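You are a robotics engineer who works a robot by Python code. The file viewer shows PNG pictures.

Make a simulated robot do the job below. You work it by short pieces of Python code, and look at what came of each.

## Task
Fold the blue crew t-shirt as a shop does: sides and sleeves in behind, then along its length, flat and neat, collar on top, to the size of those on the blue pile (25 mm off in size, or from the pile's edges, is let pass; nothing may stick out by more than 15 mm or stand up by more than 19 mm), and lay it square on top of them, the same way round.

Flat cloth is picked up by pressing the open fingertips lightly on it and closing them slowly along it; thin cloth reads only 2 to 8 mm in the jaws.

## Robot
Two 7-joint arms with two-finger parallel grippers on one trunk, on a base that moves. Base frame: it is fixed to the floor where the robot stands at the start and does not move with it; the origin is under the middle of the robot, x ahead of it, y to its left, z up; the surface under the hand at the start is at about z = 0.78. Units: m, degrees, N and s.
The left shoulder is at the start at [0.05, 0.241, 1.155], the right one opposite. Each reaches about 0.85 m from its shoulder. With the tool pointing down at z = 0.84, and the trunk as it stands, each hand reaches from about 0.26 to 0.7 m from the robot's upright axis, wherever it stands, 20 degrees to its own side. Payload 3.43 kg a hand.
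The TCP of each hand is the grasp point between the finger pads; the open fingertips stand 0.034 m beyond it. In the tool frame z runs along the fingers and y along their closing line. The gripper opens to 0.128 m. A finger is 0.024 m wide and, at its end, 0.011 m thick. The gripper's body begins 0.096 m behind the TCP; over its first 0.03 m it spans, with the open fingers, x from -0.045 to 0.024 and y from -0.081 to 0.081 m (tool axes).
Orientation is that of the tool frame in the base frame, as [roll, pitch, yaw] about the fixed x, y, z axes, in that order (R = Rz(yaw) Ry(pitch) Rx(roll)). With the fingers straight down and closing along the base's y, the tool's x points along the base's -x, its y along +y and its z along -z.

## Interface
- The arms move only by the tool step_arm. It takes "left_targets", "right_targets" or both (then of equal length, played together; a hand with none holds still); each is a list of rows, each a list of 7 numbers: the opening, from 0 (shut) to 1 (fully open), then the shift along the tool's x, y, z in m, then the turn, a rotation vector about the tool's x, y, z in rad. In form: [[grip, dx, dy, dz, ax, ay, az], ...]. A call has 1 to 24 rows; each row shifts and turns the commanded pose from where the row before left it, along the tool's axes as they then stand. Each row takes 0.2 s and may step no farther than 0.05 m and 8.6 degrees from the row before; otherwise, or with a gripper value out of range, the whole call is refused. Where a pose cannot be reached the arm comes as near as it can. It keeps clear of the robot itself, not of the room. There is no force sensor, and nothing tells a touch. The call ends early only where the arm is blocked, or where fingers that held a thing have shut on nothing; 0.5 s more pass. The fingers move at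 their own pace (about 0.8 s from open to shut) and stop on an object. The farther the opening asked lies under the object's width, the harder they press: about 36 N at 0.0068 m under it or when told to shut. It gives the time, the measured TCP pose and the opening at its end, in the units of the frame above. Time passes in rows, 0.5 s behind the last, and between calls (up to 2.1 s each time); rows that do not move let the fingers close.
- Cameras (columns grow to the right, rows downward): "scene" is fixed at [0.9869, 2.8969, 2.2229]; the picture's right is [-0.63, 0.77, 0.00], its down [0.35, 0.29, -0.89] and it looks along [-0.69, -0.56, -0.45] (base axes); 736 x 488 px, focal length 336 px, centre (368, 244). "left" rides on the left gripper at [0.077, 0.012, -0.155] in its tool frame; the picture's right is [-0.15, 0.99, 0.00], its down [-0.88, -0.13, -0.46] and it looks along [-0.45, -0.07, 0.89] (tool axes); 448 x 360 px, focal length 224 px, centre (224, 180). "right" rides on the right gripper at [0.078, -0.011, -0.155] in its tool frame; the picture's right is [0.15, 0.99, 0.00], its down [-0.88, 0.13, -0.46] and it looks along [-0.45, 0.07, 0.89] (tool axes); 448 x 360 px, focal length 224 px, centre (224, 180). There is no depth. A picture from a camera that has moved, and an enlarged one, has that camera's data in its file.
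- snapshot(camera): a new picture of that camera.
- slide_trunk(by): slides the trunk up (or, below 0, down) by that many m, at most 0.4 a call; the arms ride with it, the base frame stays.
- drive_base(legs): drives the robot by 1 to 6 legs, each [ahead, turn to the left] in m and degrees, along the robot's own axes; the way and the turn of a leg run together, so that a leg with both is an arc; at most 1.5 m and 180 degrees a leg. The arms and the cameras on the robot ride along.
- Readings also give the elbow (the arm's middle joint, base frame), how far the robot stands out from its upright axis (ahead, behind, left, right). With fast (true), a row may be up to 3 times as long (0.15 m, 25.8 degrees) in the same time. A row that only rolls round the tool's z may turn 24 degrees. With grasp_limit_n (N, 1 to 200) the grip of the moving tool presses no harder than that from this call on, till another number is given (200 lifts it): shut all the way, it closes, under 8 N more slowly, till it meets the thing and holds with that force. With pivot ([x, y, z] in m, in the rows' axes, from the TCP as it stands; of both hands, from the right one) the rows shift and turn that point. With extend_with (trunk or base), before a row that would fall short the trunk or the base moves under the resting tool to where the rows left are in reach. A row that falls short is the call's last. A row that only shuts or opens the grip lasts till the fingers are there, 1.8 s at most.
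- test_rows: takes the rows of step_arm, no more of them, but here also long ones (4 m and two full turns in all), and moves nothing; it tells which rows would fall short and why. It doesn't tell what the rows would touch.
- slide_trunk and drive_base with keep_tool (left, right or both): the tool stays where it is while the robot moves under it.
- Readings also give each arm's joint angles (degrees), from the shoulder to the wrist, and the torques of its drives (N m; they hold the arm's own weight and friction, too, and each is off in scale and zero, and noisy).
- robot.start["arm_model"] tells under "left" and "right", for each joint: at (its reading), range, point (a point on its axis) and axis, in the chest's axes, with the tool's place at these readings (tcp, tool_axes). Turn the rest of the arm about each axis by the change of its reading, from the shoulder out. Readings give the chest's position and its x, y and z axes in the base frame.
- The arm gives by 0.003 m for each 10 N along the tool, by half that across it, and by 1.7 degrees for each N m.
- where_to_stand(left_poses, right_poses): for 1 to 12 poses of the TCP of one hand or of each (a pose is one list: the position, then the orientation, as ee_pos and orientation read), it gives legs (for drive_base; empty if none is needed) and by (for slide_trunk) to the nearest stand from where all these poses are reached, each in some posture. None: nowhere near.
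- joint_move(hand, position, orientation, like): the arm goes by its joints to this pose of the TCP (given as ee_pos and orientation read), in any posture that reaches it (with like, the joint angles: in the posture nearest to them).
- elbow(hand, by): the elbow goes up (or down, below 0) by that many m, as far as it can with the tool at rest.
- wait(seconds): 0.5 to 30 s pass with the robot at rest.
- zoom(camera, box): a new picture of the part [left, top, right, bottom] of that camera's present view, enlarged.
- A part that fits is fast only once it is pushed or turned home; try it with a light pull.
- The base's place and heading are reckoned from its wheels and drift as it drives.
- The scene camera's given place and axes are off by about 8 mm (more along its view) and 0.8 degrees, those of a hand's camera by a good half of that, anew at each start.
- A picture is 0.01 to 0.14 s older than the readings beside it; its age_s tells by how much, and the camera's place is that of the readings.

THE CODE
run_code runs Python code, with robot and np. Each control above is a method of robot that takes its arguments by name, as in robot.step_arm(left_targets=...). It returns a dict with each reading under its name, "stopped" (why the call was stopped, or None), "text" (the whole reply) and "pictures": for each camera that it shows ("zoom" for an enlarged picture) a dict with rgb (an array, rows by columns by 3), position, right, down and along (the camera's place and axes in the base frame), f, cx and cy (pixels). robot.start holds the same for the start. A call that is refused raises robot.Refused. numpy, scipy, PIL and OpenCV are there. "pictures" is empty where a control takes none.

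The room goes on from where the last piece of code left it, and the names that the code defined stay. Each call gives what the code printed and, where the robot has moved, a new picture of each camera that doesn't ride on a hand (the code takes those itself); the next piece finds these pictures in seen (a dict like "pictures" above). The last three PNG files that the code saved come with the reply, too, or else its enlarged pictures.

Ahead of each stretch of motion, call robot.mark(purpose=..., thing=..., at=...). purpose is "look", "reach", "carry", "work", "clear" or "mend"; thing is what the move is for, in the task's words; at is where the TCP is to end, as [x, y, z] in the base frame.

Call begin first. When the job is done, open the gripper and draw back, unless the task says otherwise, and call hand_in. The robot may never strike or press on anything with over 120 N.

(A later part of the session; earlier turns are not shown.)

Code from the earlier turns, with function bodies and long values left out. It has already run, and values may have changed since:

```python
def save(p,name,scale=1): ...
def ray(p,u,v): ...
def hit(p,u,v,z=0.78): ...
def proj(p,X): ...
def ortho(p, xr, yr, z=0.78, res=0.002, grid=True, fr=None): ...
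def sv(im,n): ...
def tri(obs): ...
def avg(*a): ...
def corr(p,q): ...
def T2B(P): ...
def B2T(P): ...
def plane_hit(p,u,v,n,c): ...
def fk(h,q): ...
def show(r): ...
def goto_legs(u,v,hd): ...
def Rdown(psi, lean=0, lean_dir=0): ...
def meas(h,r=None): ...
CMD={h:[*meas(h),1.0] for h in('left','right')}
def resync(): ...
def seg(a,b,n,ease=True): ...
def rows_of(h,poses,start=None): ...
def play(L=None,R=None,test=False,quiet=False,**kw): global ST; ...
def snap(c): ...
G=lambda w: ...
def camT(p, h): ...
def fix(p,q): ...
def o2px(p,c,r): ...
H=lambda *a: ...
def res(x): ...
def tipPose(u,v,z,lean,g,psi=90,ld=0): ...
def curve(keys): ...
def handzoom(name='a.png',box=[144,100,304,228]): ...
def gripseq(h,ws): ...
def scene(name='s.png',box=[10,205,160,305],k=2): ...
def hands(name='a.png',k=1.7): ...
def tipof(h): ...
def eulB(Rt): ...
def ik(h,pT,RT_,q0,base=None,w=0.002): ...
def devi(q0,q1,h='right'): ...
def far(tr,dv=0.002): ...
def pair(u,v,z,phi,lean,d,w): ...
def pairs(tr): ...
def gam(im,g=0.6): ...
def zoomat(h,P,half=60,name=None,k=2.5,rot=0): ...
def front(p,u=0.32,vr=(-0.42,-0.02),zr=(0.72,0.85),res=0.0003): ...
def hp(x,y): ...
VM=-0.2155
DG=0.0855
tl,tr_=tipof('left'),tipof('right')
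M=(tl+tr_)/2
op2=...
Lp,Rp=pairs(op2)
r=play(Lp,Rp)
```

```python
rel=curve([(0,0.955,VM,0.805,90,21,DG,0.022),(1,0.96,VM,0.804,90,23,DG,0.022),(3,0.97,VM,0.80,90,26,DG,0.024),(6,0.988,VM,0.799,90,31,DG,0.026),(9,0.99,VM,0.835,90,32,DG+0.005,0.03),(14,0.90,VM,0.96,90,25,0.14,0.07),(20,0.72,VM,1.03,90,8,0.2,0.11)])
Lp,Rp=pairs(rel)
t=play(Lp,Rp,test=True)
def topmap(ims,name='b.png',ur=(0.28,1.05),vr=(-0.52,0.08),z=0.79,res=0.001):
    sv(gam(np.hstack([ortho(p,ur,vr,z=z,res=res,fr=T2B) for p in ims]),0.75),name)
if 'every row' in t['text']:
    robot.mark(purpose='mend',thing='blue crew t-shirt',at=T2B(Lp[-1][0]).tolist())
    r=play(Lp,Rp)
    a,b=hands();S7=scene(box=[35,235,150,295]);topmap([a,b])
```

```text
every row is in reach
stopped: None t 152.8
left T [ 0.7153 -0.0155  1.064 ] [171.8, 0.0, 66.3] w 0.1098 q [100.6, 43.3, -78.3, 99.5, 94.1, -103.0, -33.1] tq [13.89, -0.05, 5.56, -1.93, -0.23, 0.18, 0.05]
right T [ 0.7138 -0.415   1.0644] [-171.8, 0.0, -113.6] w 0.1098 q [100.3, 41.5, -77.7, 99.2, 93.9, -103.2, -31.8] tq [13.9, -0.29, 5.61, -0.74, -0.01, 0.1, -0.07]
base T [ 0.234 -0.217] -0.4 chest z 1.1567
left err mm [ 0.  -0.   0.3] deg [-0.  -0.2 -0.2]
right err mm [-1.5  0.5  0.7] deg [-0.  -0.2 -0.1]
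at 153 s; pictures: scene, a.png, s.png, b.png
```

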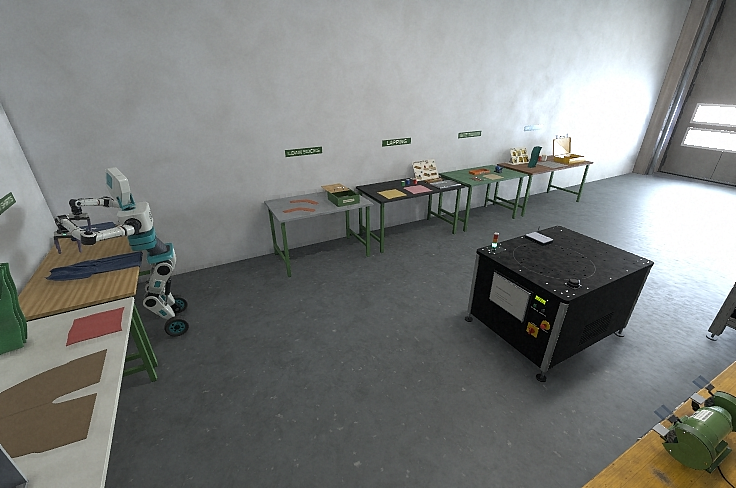

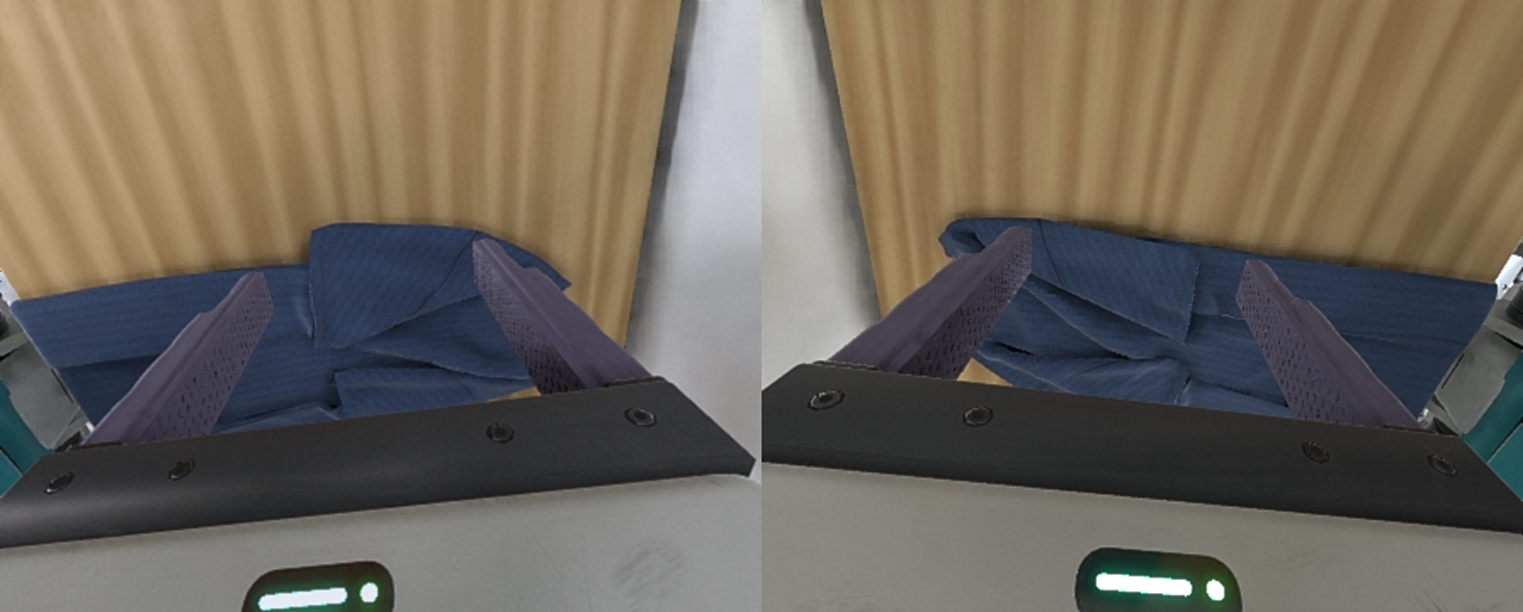

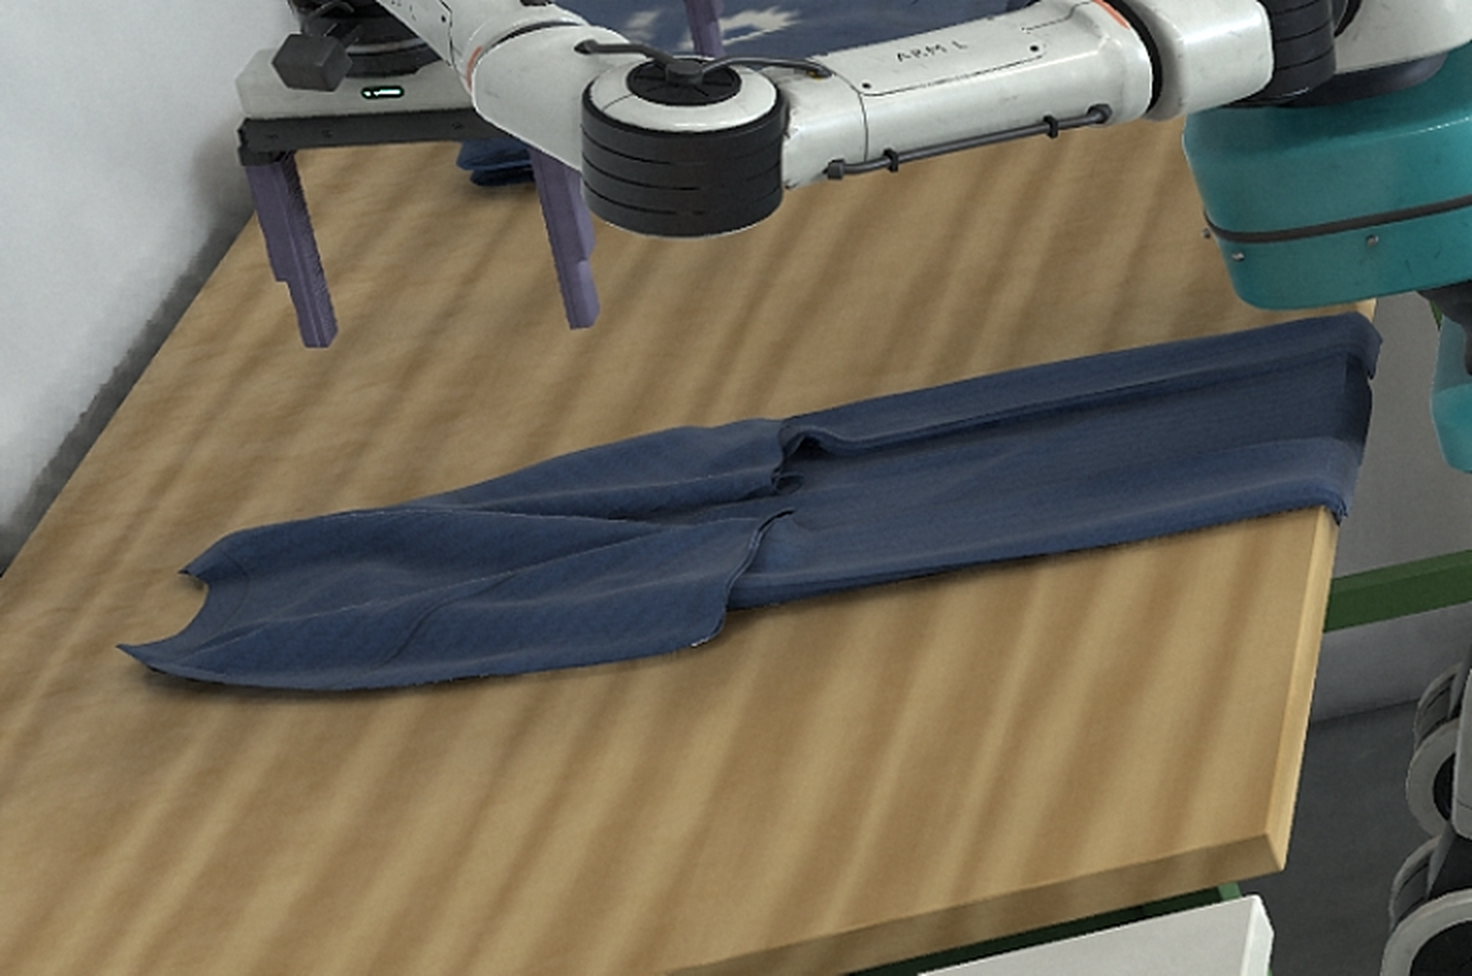

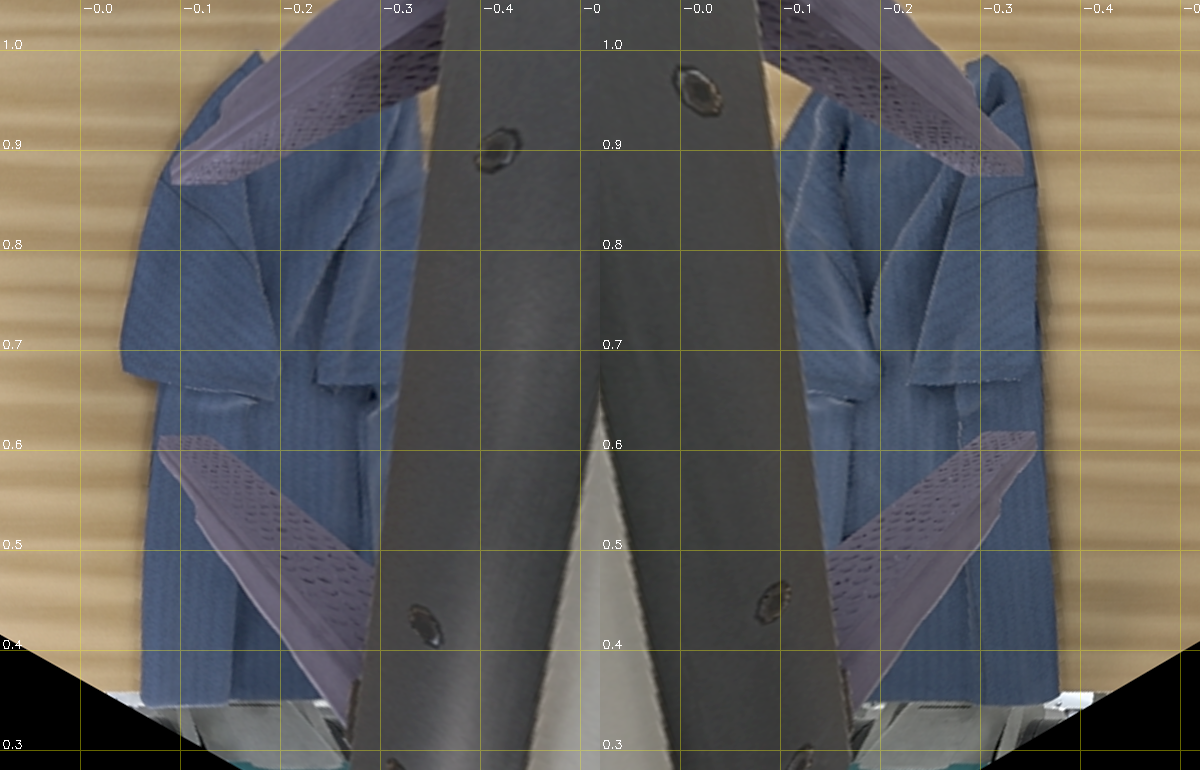

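```python
Lh=tipPose(0.705,-0.058,0.85,0,G(0.036));Rh=tipPose(0.695,-0.335,0.85,0,G(0.032),-90)
robot.mark(purpose='mend',thing='blue crew t-shirt',at=T2B(Lh[0]).tolist())
A1,B1=a,b
r=play(seg(CMD['left'],Lh,7),seg(CMD['right'],Rh,7))
a,b=hands();topmap([a,b],ur=(0.45,1.02),vr=(-0.45,0.02),z=0.795,res=0.0007);S7=scene(box=[55,250,115,285])
```

```text
stopped: None t 154.8
left T [ 0.7057 -0.0581  0.8835] [179.9, 0.0, 66.4] w 0.0363 q [83.3, 37.5, -87.6, 97.8, 84.5, -89.0, -29.7] tq [14.35, 0.75, 5.97, -0.09, -0.06, 0.05, 0.05]
right T [ 0.6942 -0.3343  0.8846] [179.8, 0.0, -113.6] w 0.0323 q [83.5, 30.3, -87.9, 97.0, 84.5, -89.6, -23.5] tq [14.43, 0.99, 5.95, 0.7, 0.14, 0.09, -0.1]
base T [ 0.234 -0.217] -0.4 chest z 1.1556
left err mm [ 0.7 -0.1 -0.5] deg [-0.  -0.1 -0.1]
right err mm [-0.8  0.7  0.6] deg [ 0.   0.2 -0.1]
at 155 s; pictures: scene, a.png, b.png, s.png
```

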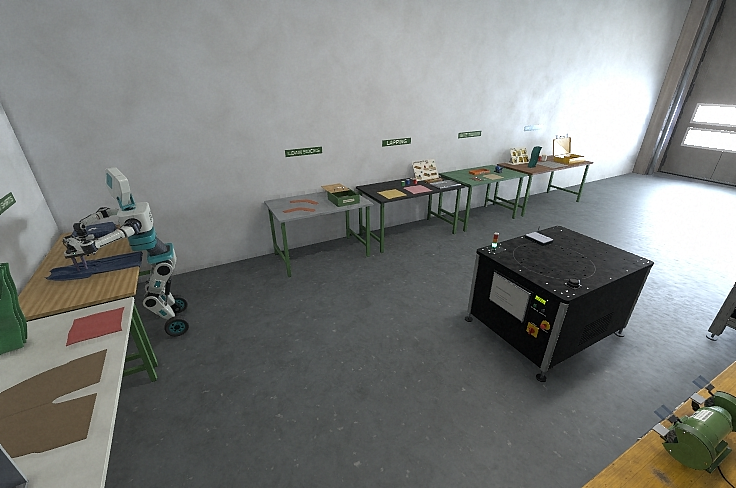

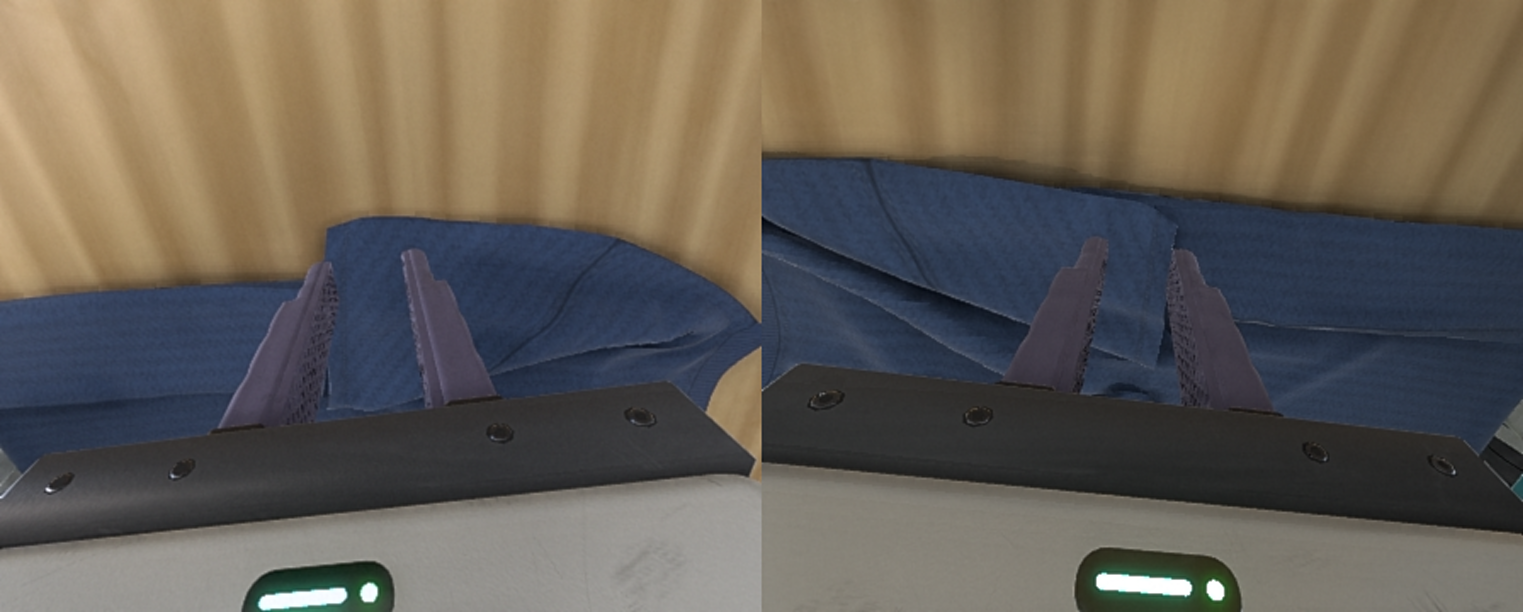

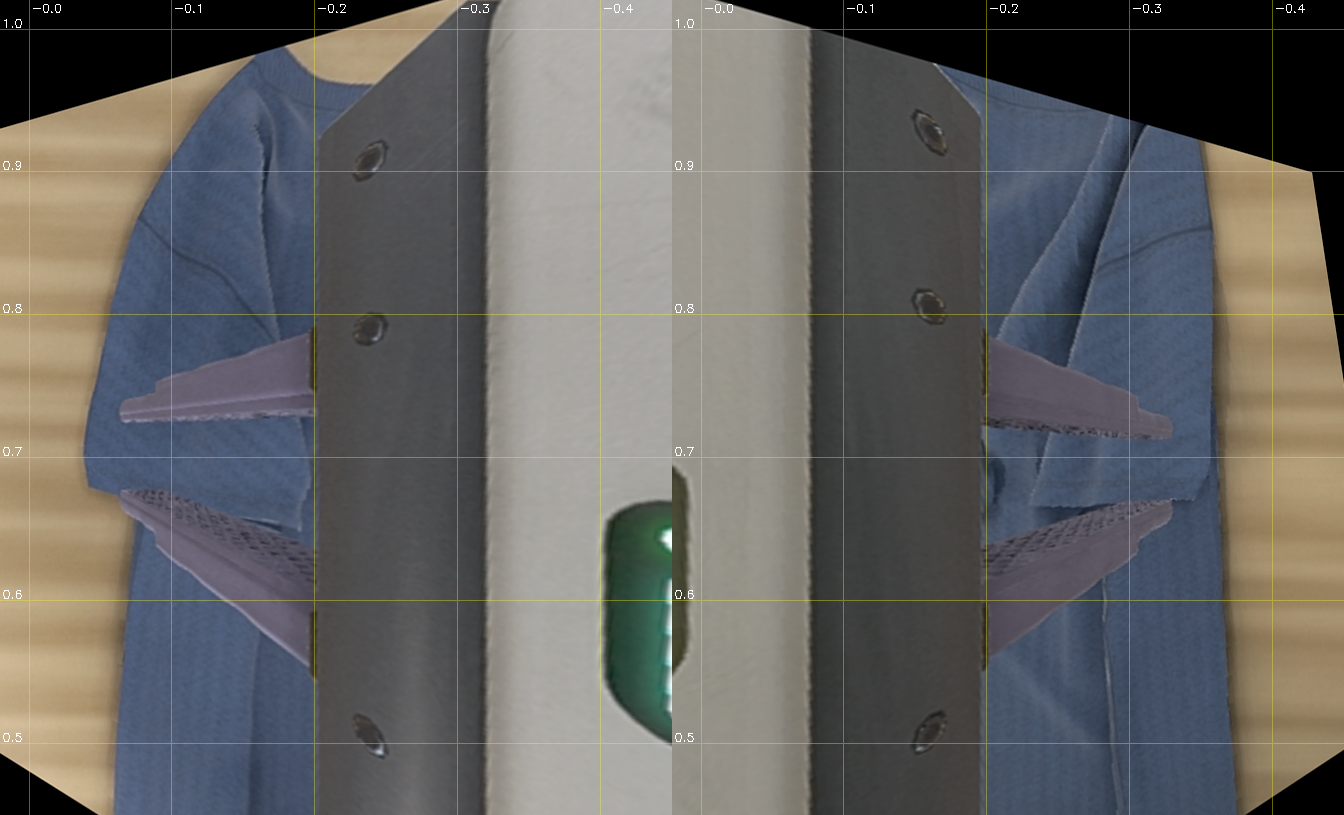

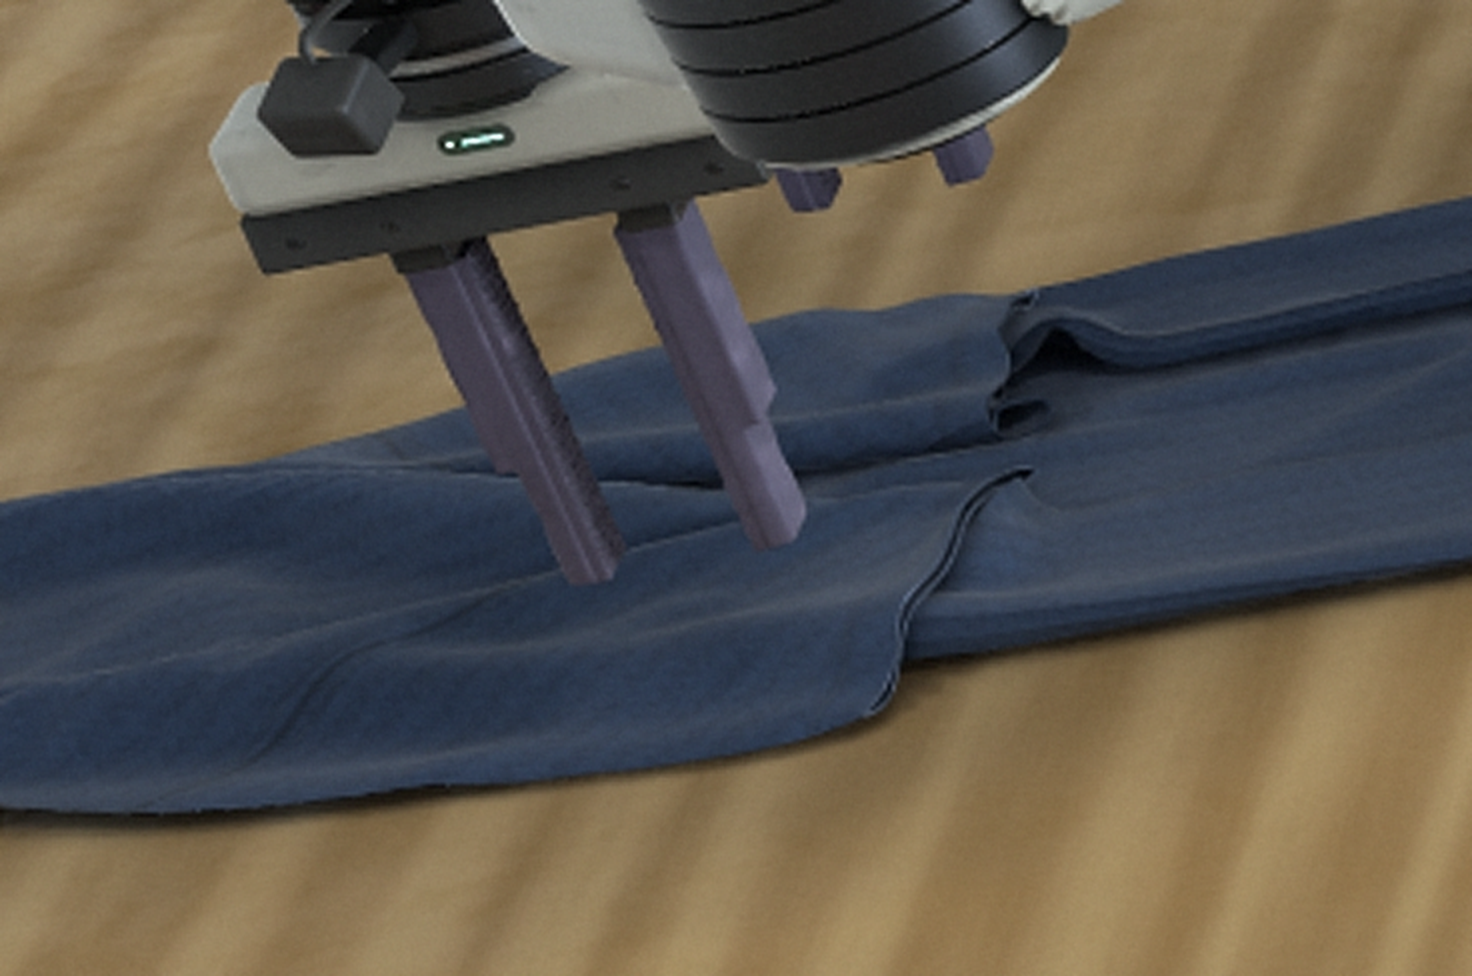

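```python
Lg=tipPose(0.708,-0.056,0.78,0,G(0.036));Rg=tipPose(0.70,-0.333,0.7925,0,G(0.032),-90)
robot.mark(purpose='mend',thing='blue crew t-shirt',at=T2B(Lg[0]).tolist())
r=play(seg(CMD['left'],Lg,6),seg(CMD['right'],Rg,6))
_=handzoom('c.png')
r=play(gripseq('left',[0.027,0.018,0.009,0]),gripseq('right',[0.024,0.016,0.008,0]))
_=handzoom('a.png')
```

```text
stopped: None t 156.4
left T [ 0.7081 -0.0562  0.8165] [179.9, 0.1, 66.3] w 0.0363 q [76.5, 36.4, -90.2, 94.2, 78.5, -82.5, -31.3] tq [11.96, 0.91, 4.35, -0.48, -0.23, 0.46, 0.01]
right T [ 0.6992 -0.3329  0.827 ] [179.9, 0.0, -113.6] w 0.0323 q [77.9, 28.9, -90.5, 93.3, 79.1, -84.3, -25.2] tq [13.89, 0.52, 5.67, 0.9, -0.05, 0.2, -0.07]
base T [ 0.234 -0.217] -0.3 chest z 1.1558
left err mm [ 0.1 -0.2  2.5] deg [-0.1 -0.1 -0.2]
right err mm [-0.8  0.1  0.5] deg [ 0.   0.1 -0.1]
stopped: None t 163.1
left T [ 0.7086 -0.0567  0.8166] [179.8, 0.1, 66.4] w 0.004 q [76.5, 36.4, -90.2, 94.3, 78.3, -82.5, -31.1] tq [12.33, 0.81, 3.95, -0.11, -0.02, -0.09, 0.02]
right T [ 0.6992 -0.3332  0.8267] [-179.9, 0.1, -113.6] w 0.0 q [77.8, 29.1, -90.5, 93.6, 78.9, -84.2, -25.0] tq [14.46, 0.48, 5.6, 0.78, 0.01, 0.04, -0.15]
base T [ 0.234 -0.217] -0.4 chest z 1.1556
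left err mm [ 0.6 -0.7  2.6] deg [-0.1 -0.2 -0.1]
right err mm [-0.8 -0.2  0.2] deg [ 0.1 -0.1 -0.1]
at 163 s; pictures: scene, c.png, a.png
```

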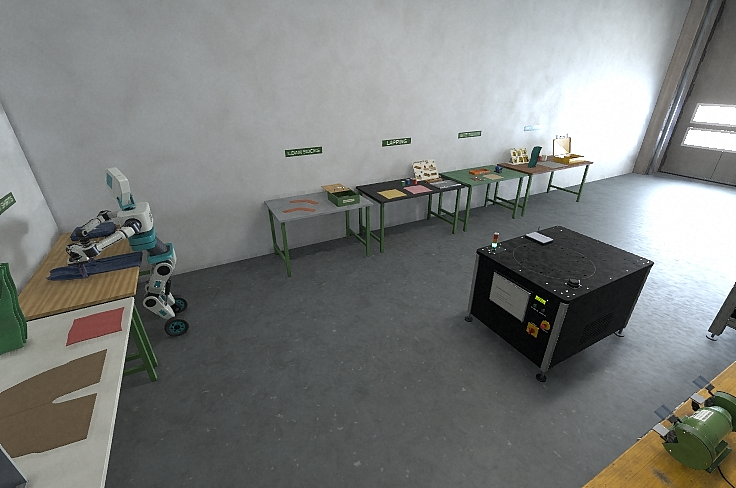

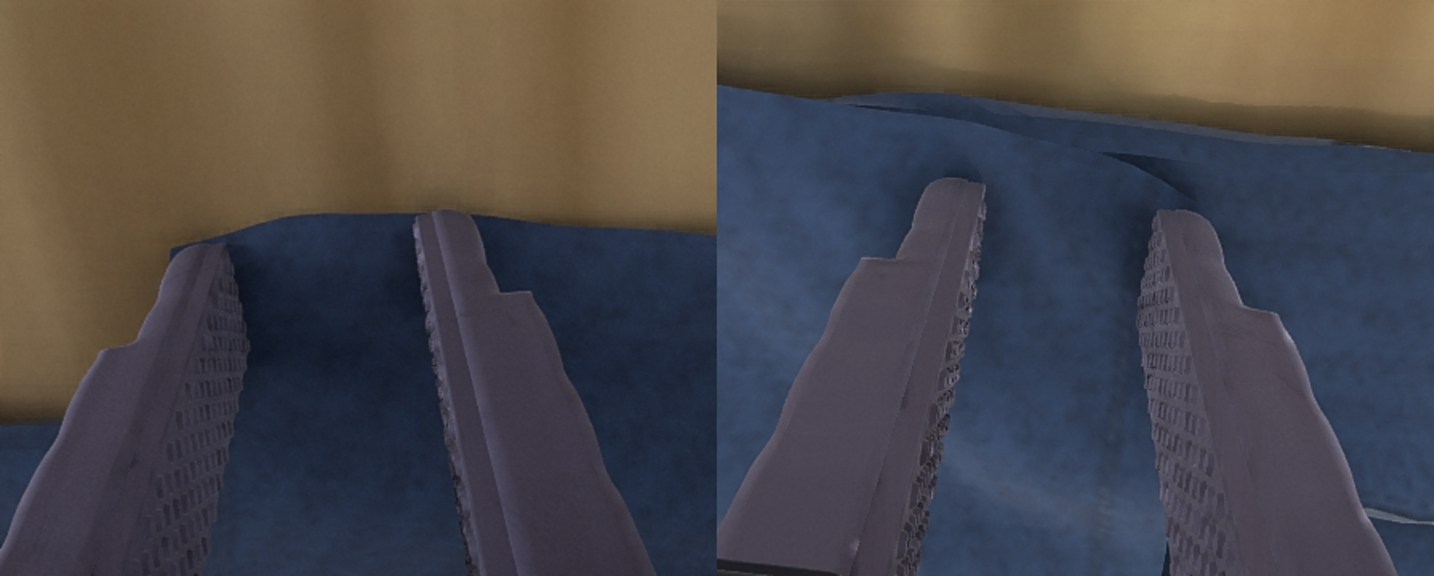

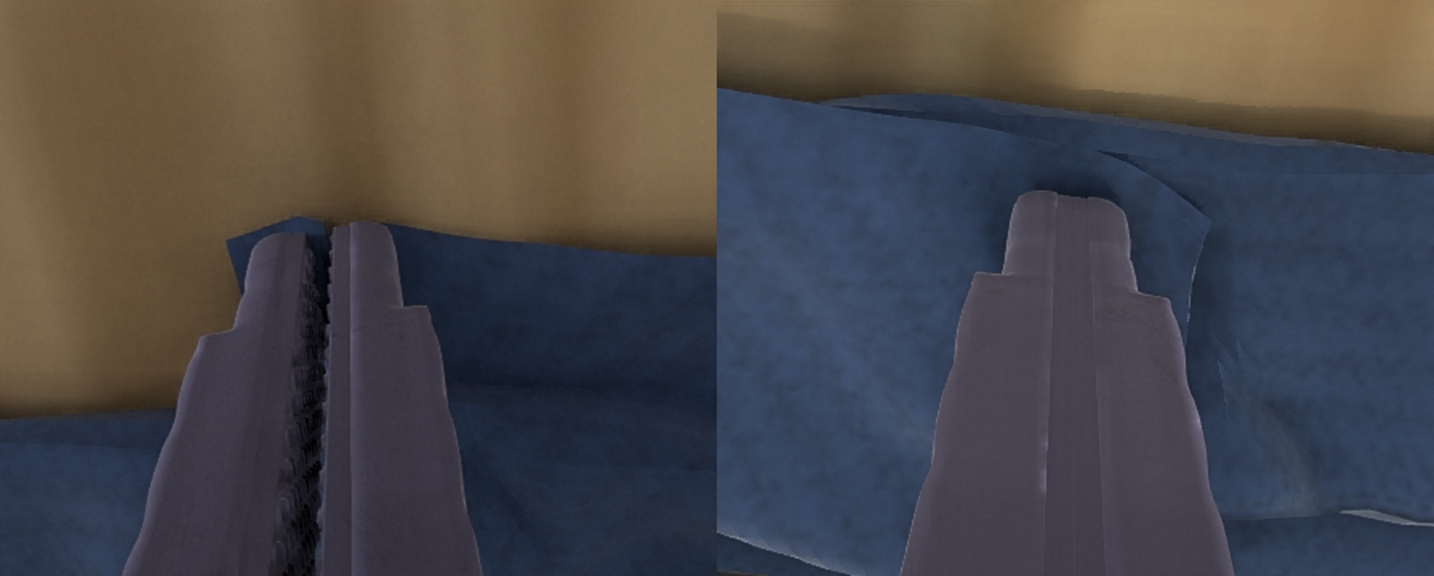

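```python
robot.mark(purpose='mend',thing='blue crew t-shirt',at=T2B(tipPose(0.70,-0.333,0.7885,0,0,-90)[0]).tolist())
Rp=[tipPose(0.70,-0.333,z,0,G(w),-90) for z,w in[(0.799,0.0),(0.805,0.015),(0.807,0.032),(0.806,0.032),(0.80,0.032),(0.793,0.032),(0.7883,0.032)]]
r=play(None,Rp)
r=play(None,gripseq('right',[0.024,0.016,0.008,0]))
_=handzoom('a.png')
```

```text
stopped: None t 164.8
left T [ 0.7086 -0.0567  0.8166] [179.8, 0.1, 66.4] w 0.004 q [76.5, 36.4, -90.2, 94.3, 78.3, -82.5, -31.1] tq [12.29, 0.8, 4.02, -0.09, -0.01, -0.07, 0.01]
right T [ 0.6991 -0.3329  0.8234] [-179.9, 0.1, -113.6] w 0.0319 q [77.2, 29.0, -90.3, 93.4, 78.4, -84.1, -25.1] tq [13.8, 0.47, 5.03, 1.01, 0.03, 0.04, -0.09]
base T [ 0.234 -0.217] -0.4 chest z 1.1557
right err mm [-0.9  0.1  1.1] deg [ 0.1 -0.1 -0.1]
stopped: None t 166.9
left T [ 0.7086 -0.0567  0.8166] [179.8, 0.1, 66.4] w 0.004 q [76.5, 36.4, -90.2, 94.3, 78.3, -82.5, -31.1] tq [12.31, 0.8, 4.04, -0.09, -0.01, -0.08, 0.02]
right T [ 0.6986 -0.3324  0.8232] [-179.7, 0.1, -113.6] w 0.004 q [78.4, 29.0, -91.9, 93.6, 79.1, -83.0, -24.6] tq [13.52, -0.22, 5.27, 1.02, 0.09, 0.23, -0.1]
base T [ 0.234 -0.217] -0.4 chest z 1.1556
right err mm [-1.4  0.6  0.9] deg [ 0.1 -0.3 -0.1]
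at 167 s; pictures: scene, a.png
```

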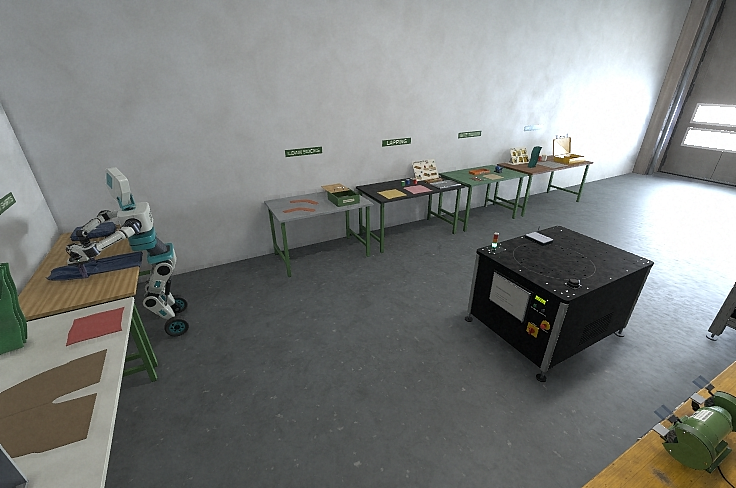

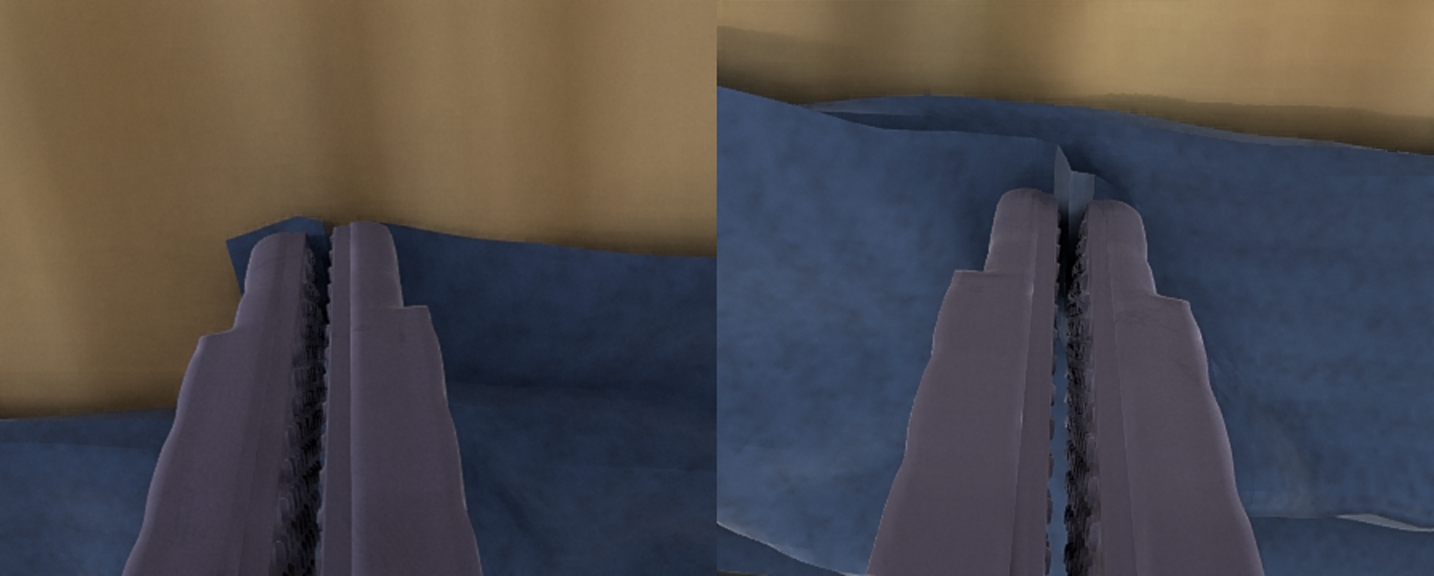

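```python
cl=curve([(0,0.708,-0.056,0.78,90),(3,0.712,-0.048,0.815,88),(9,0.765,0.035,0.855,70),(15,0.825,0.108,0.825,50)])
cr=curve([(0,0.70,-0.333,0.7883,-90),(3,0.704,-0.342,0.823,-88),(9,0.76,-0.445,0.86,-64),(15,0.825,-0.541,0.825,-38)])
Lp=[tipPose(u,v,z,0,0,ps) for u,v,z,ps in cl];Rp=[tipPose(u,v,z,0,0,ps) for u,v,z,ps in cr]
t=play(Lp,Rp,test=True)
if 'every row' in t['text']:
    robot.mark(purpose='mend',thing='blue crew t-shirt',at=T2B(Lp[-1][0]).tolist())
    r=play(Lp,Rp)
    a,b=hands();S7=scene(box=[30,230,150,300]);topmap([S7],ur=(0.28,1.08),vr=(-0.7,0.25),z=0.795)
```

```text
every row is in reach
stopped: None t 170.4
left T [0.8254 0.1075 0.8595] [179.8, -0.3, 26.7] w 0.0037 q [83.0, 38.0, -88.6, 58.7, 86.6, -84.4, -108.8] tq [17.23, 1.35, 4.49, -0.56, -0.25, 0.22, 0.02]
right T [ 0.8235 -0.5405  0.8596] [-179.9, -0.1, -61.7] w 0.004 q [82.8, 37.0, -88.2, 58.8, 86.4, -84.8, -120.1] tq [17.13, 0.98, 4.15, 0.18, -0.1, 0.2, -0.15]
base T [ 0.234 -0.217] -0.4 chest z 1.1553
left err mm [ 0.4 -0.5  0.5] deg [ 0.1 -0.3  0.2]
right err mm [-1.5  0.5  0.6] deg [ 0.  -0.1 -0.2]
at 171 s; pictures: scene, a.png, s.png, b.png
```

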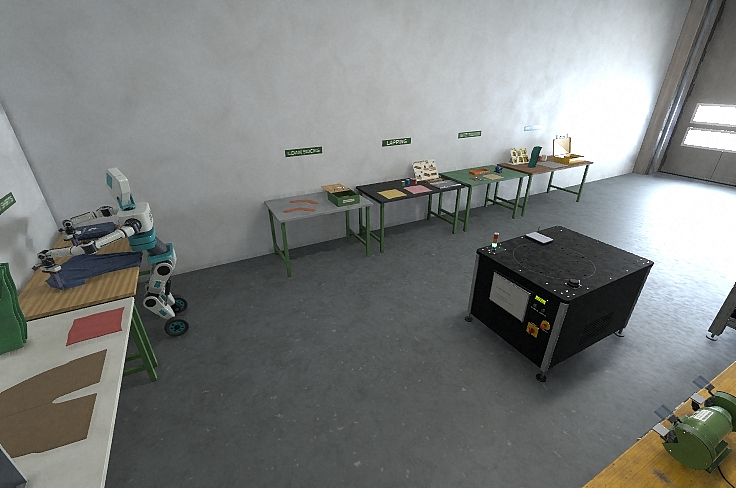

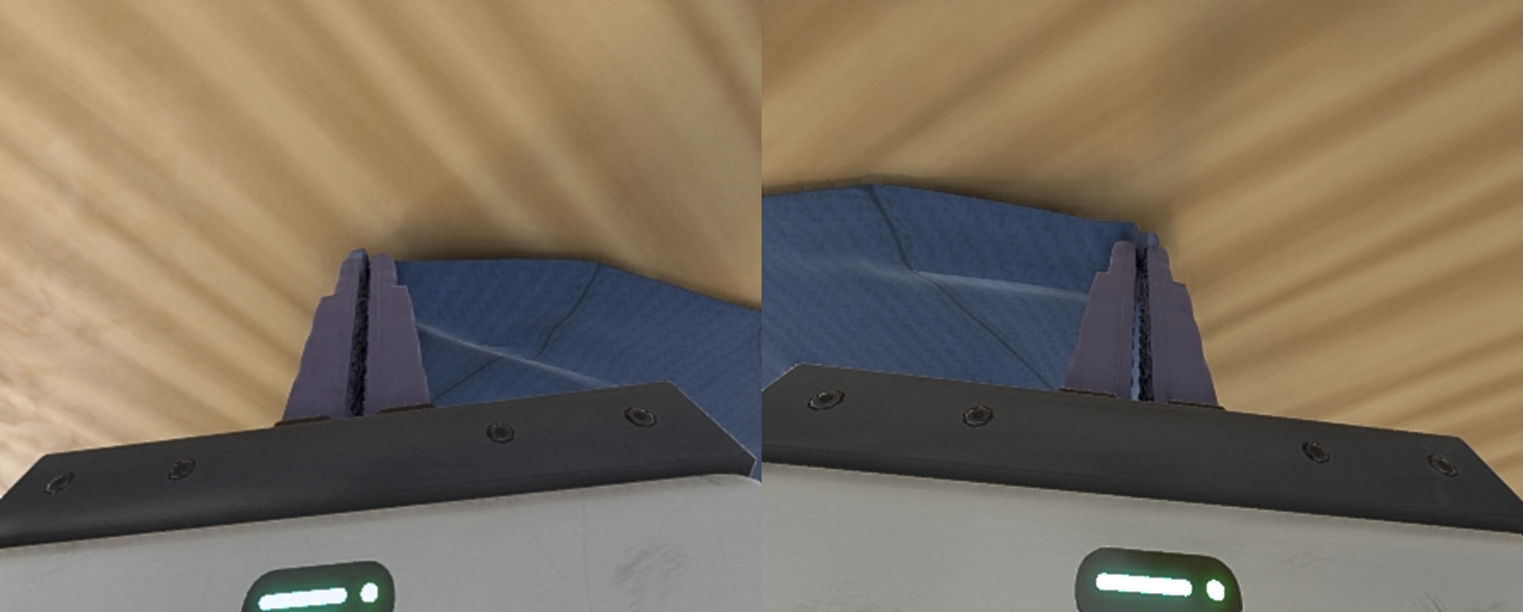

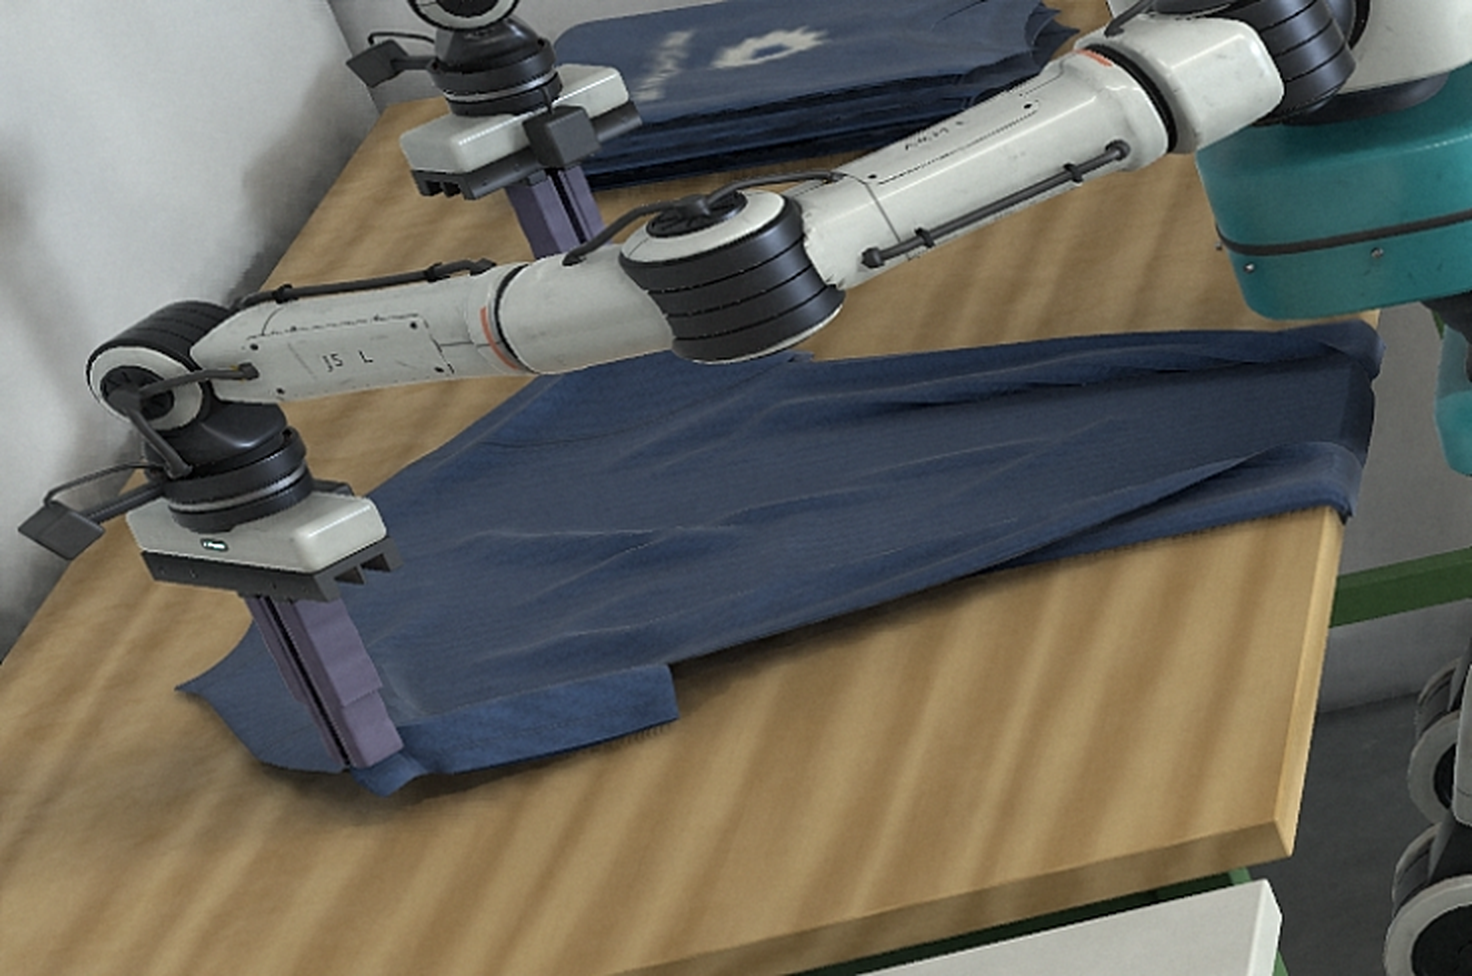

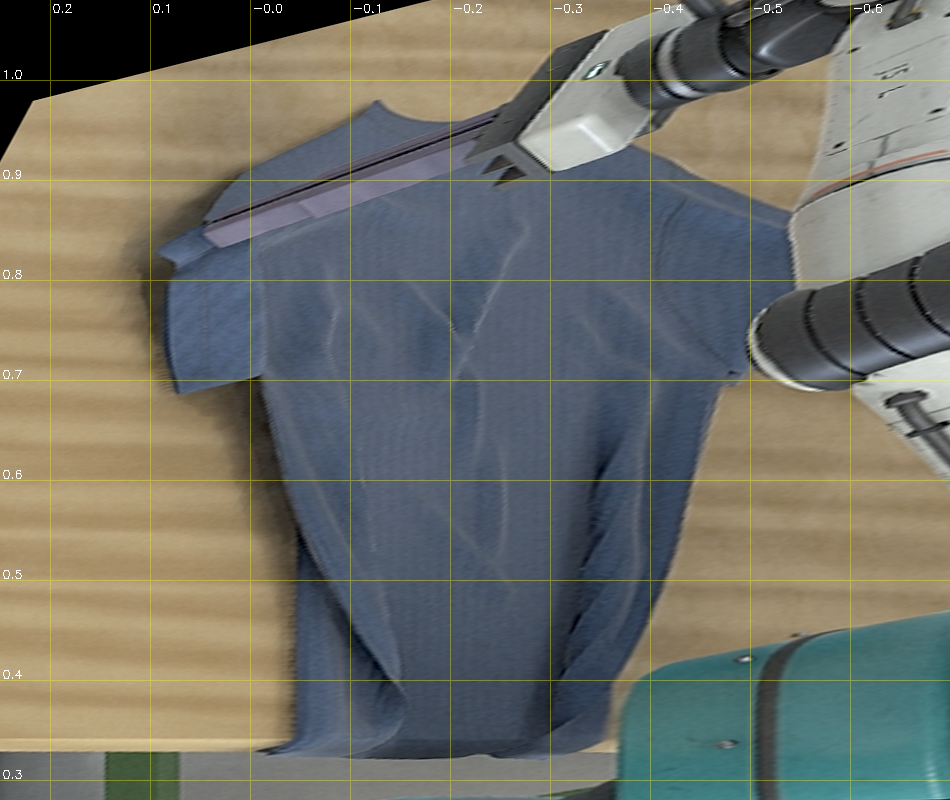

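```python
cl=curve([(0,0.825,0.108,0.825,50,0),(5,0.825,0.045,0.90,66,5),(10,0.825,-0.075,0.945,90,12),(15,0.825,-0.19,0.895,114,17),(20,0.825,-0.258,0.812,130,18)])
cr=curve([(0,0.825,-0.541,0.825,-38),(6,0.826,-0.544,0.80,-38),(20,0.826,-0.544,0.80,-38)])
Lp=[tipPose(u,v,z,ln,0,ps,20) for u,v,z,ps,ln in cl];Rp=[tipPose(u,v,z,0,0,ps) for u,v,z,ps in cr]
t=play(Lp,Rp,test=True)
if 'every row' in t['text']:
    robot.mark(purpose='mend',thing='blue crew t-shirt',at=T2B(Lp[-1][0]).tolist())
    r=play(Lp,Rp)
    a,b=hands();S7=scene(box=[30,230,150,300])
    sv(gam(np.hstack([ortho(S7,(0.28,1.08),(-0.6,0.05),z=0.794,res=0.001,fr=T2B),ortho(a,(0.28,1.08),(-0.45,0.1),z=0.79,res=0.001,fr=T2B)]),0.75),'b.png')
```

```text
every row is in reach
stopped: None t 175.9
left T [ 0.8147 -0.2629  0.8446] [163.0, 6.2, 105.4] w 0.0035 q [80.0, -6.9, -91.4, 53.2, 64.2, -81.3, 13.1] tq [16.69, -1.47, 4.16, -0.51, -0.54, 0.17, 0.13]
right T [ 0.825  -0.5432  0.8347] [-180.0, -0.1, -61.4] w 0.004 q [80.2, 36.0, -88.3, 56.4, 85.5, -82.2, -121.7] tq [16.76, 0.7, 4.5, -0.06, -0.01, 0.13, -0.2]
base T [ 0.234 -0.217] -0.4 chest z 1.1567
left err mm [-0.4 -1.3  0.3] deg [-0.1 -0.1 -0.2]
right err mm [-1.   0.8  0.7] deg [-0.1 -0.1  0.1]
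at 176 s; pictures: scene, a.png, s.png, b.png
```

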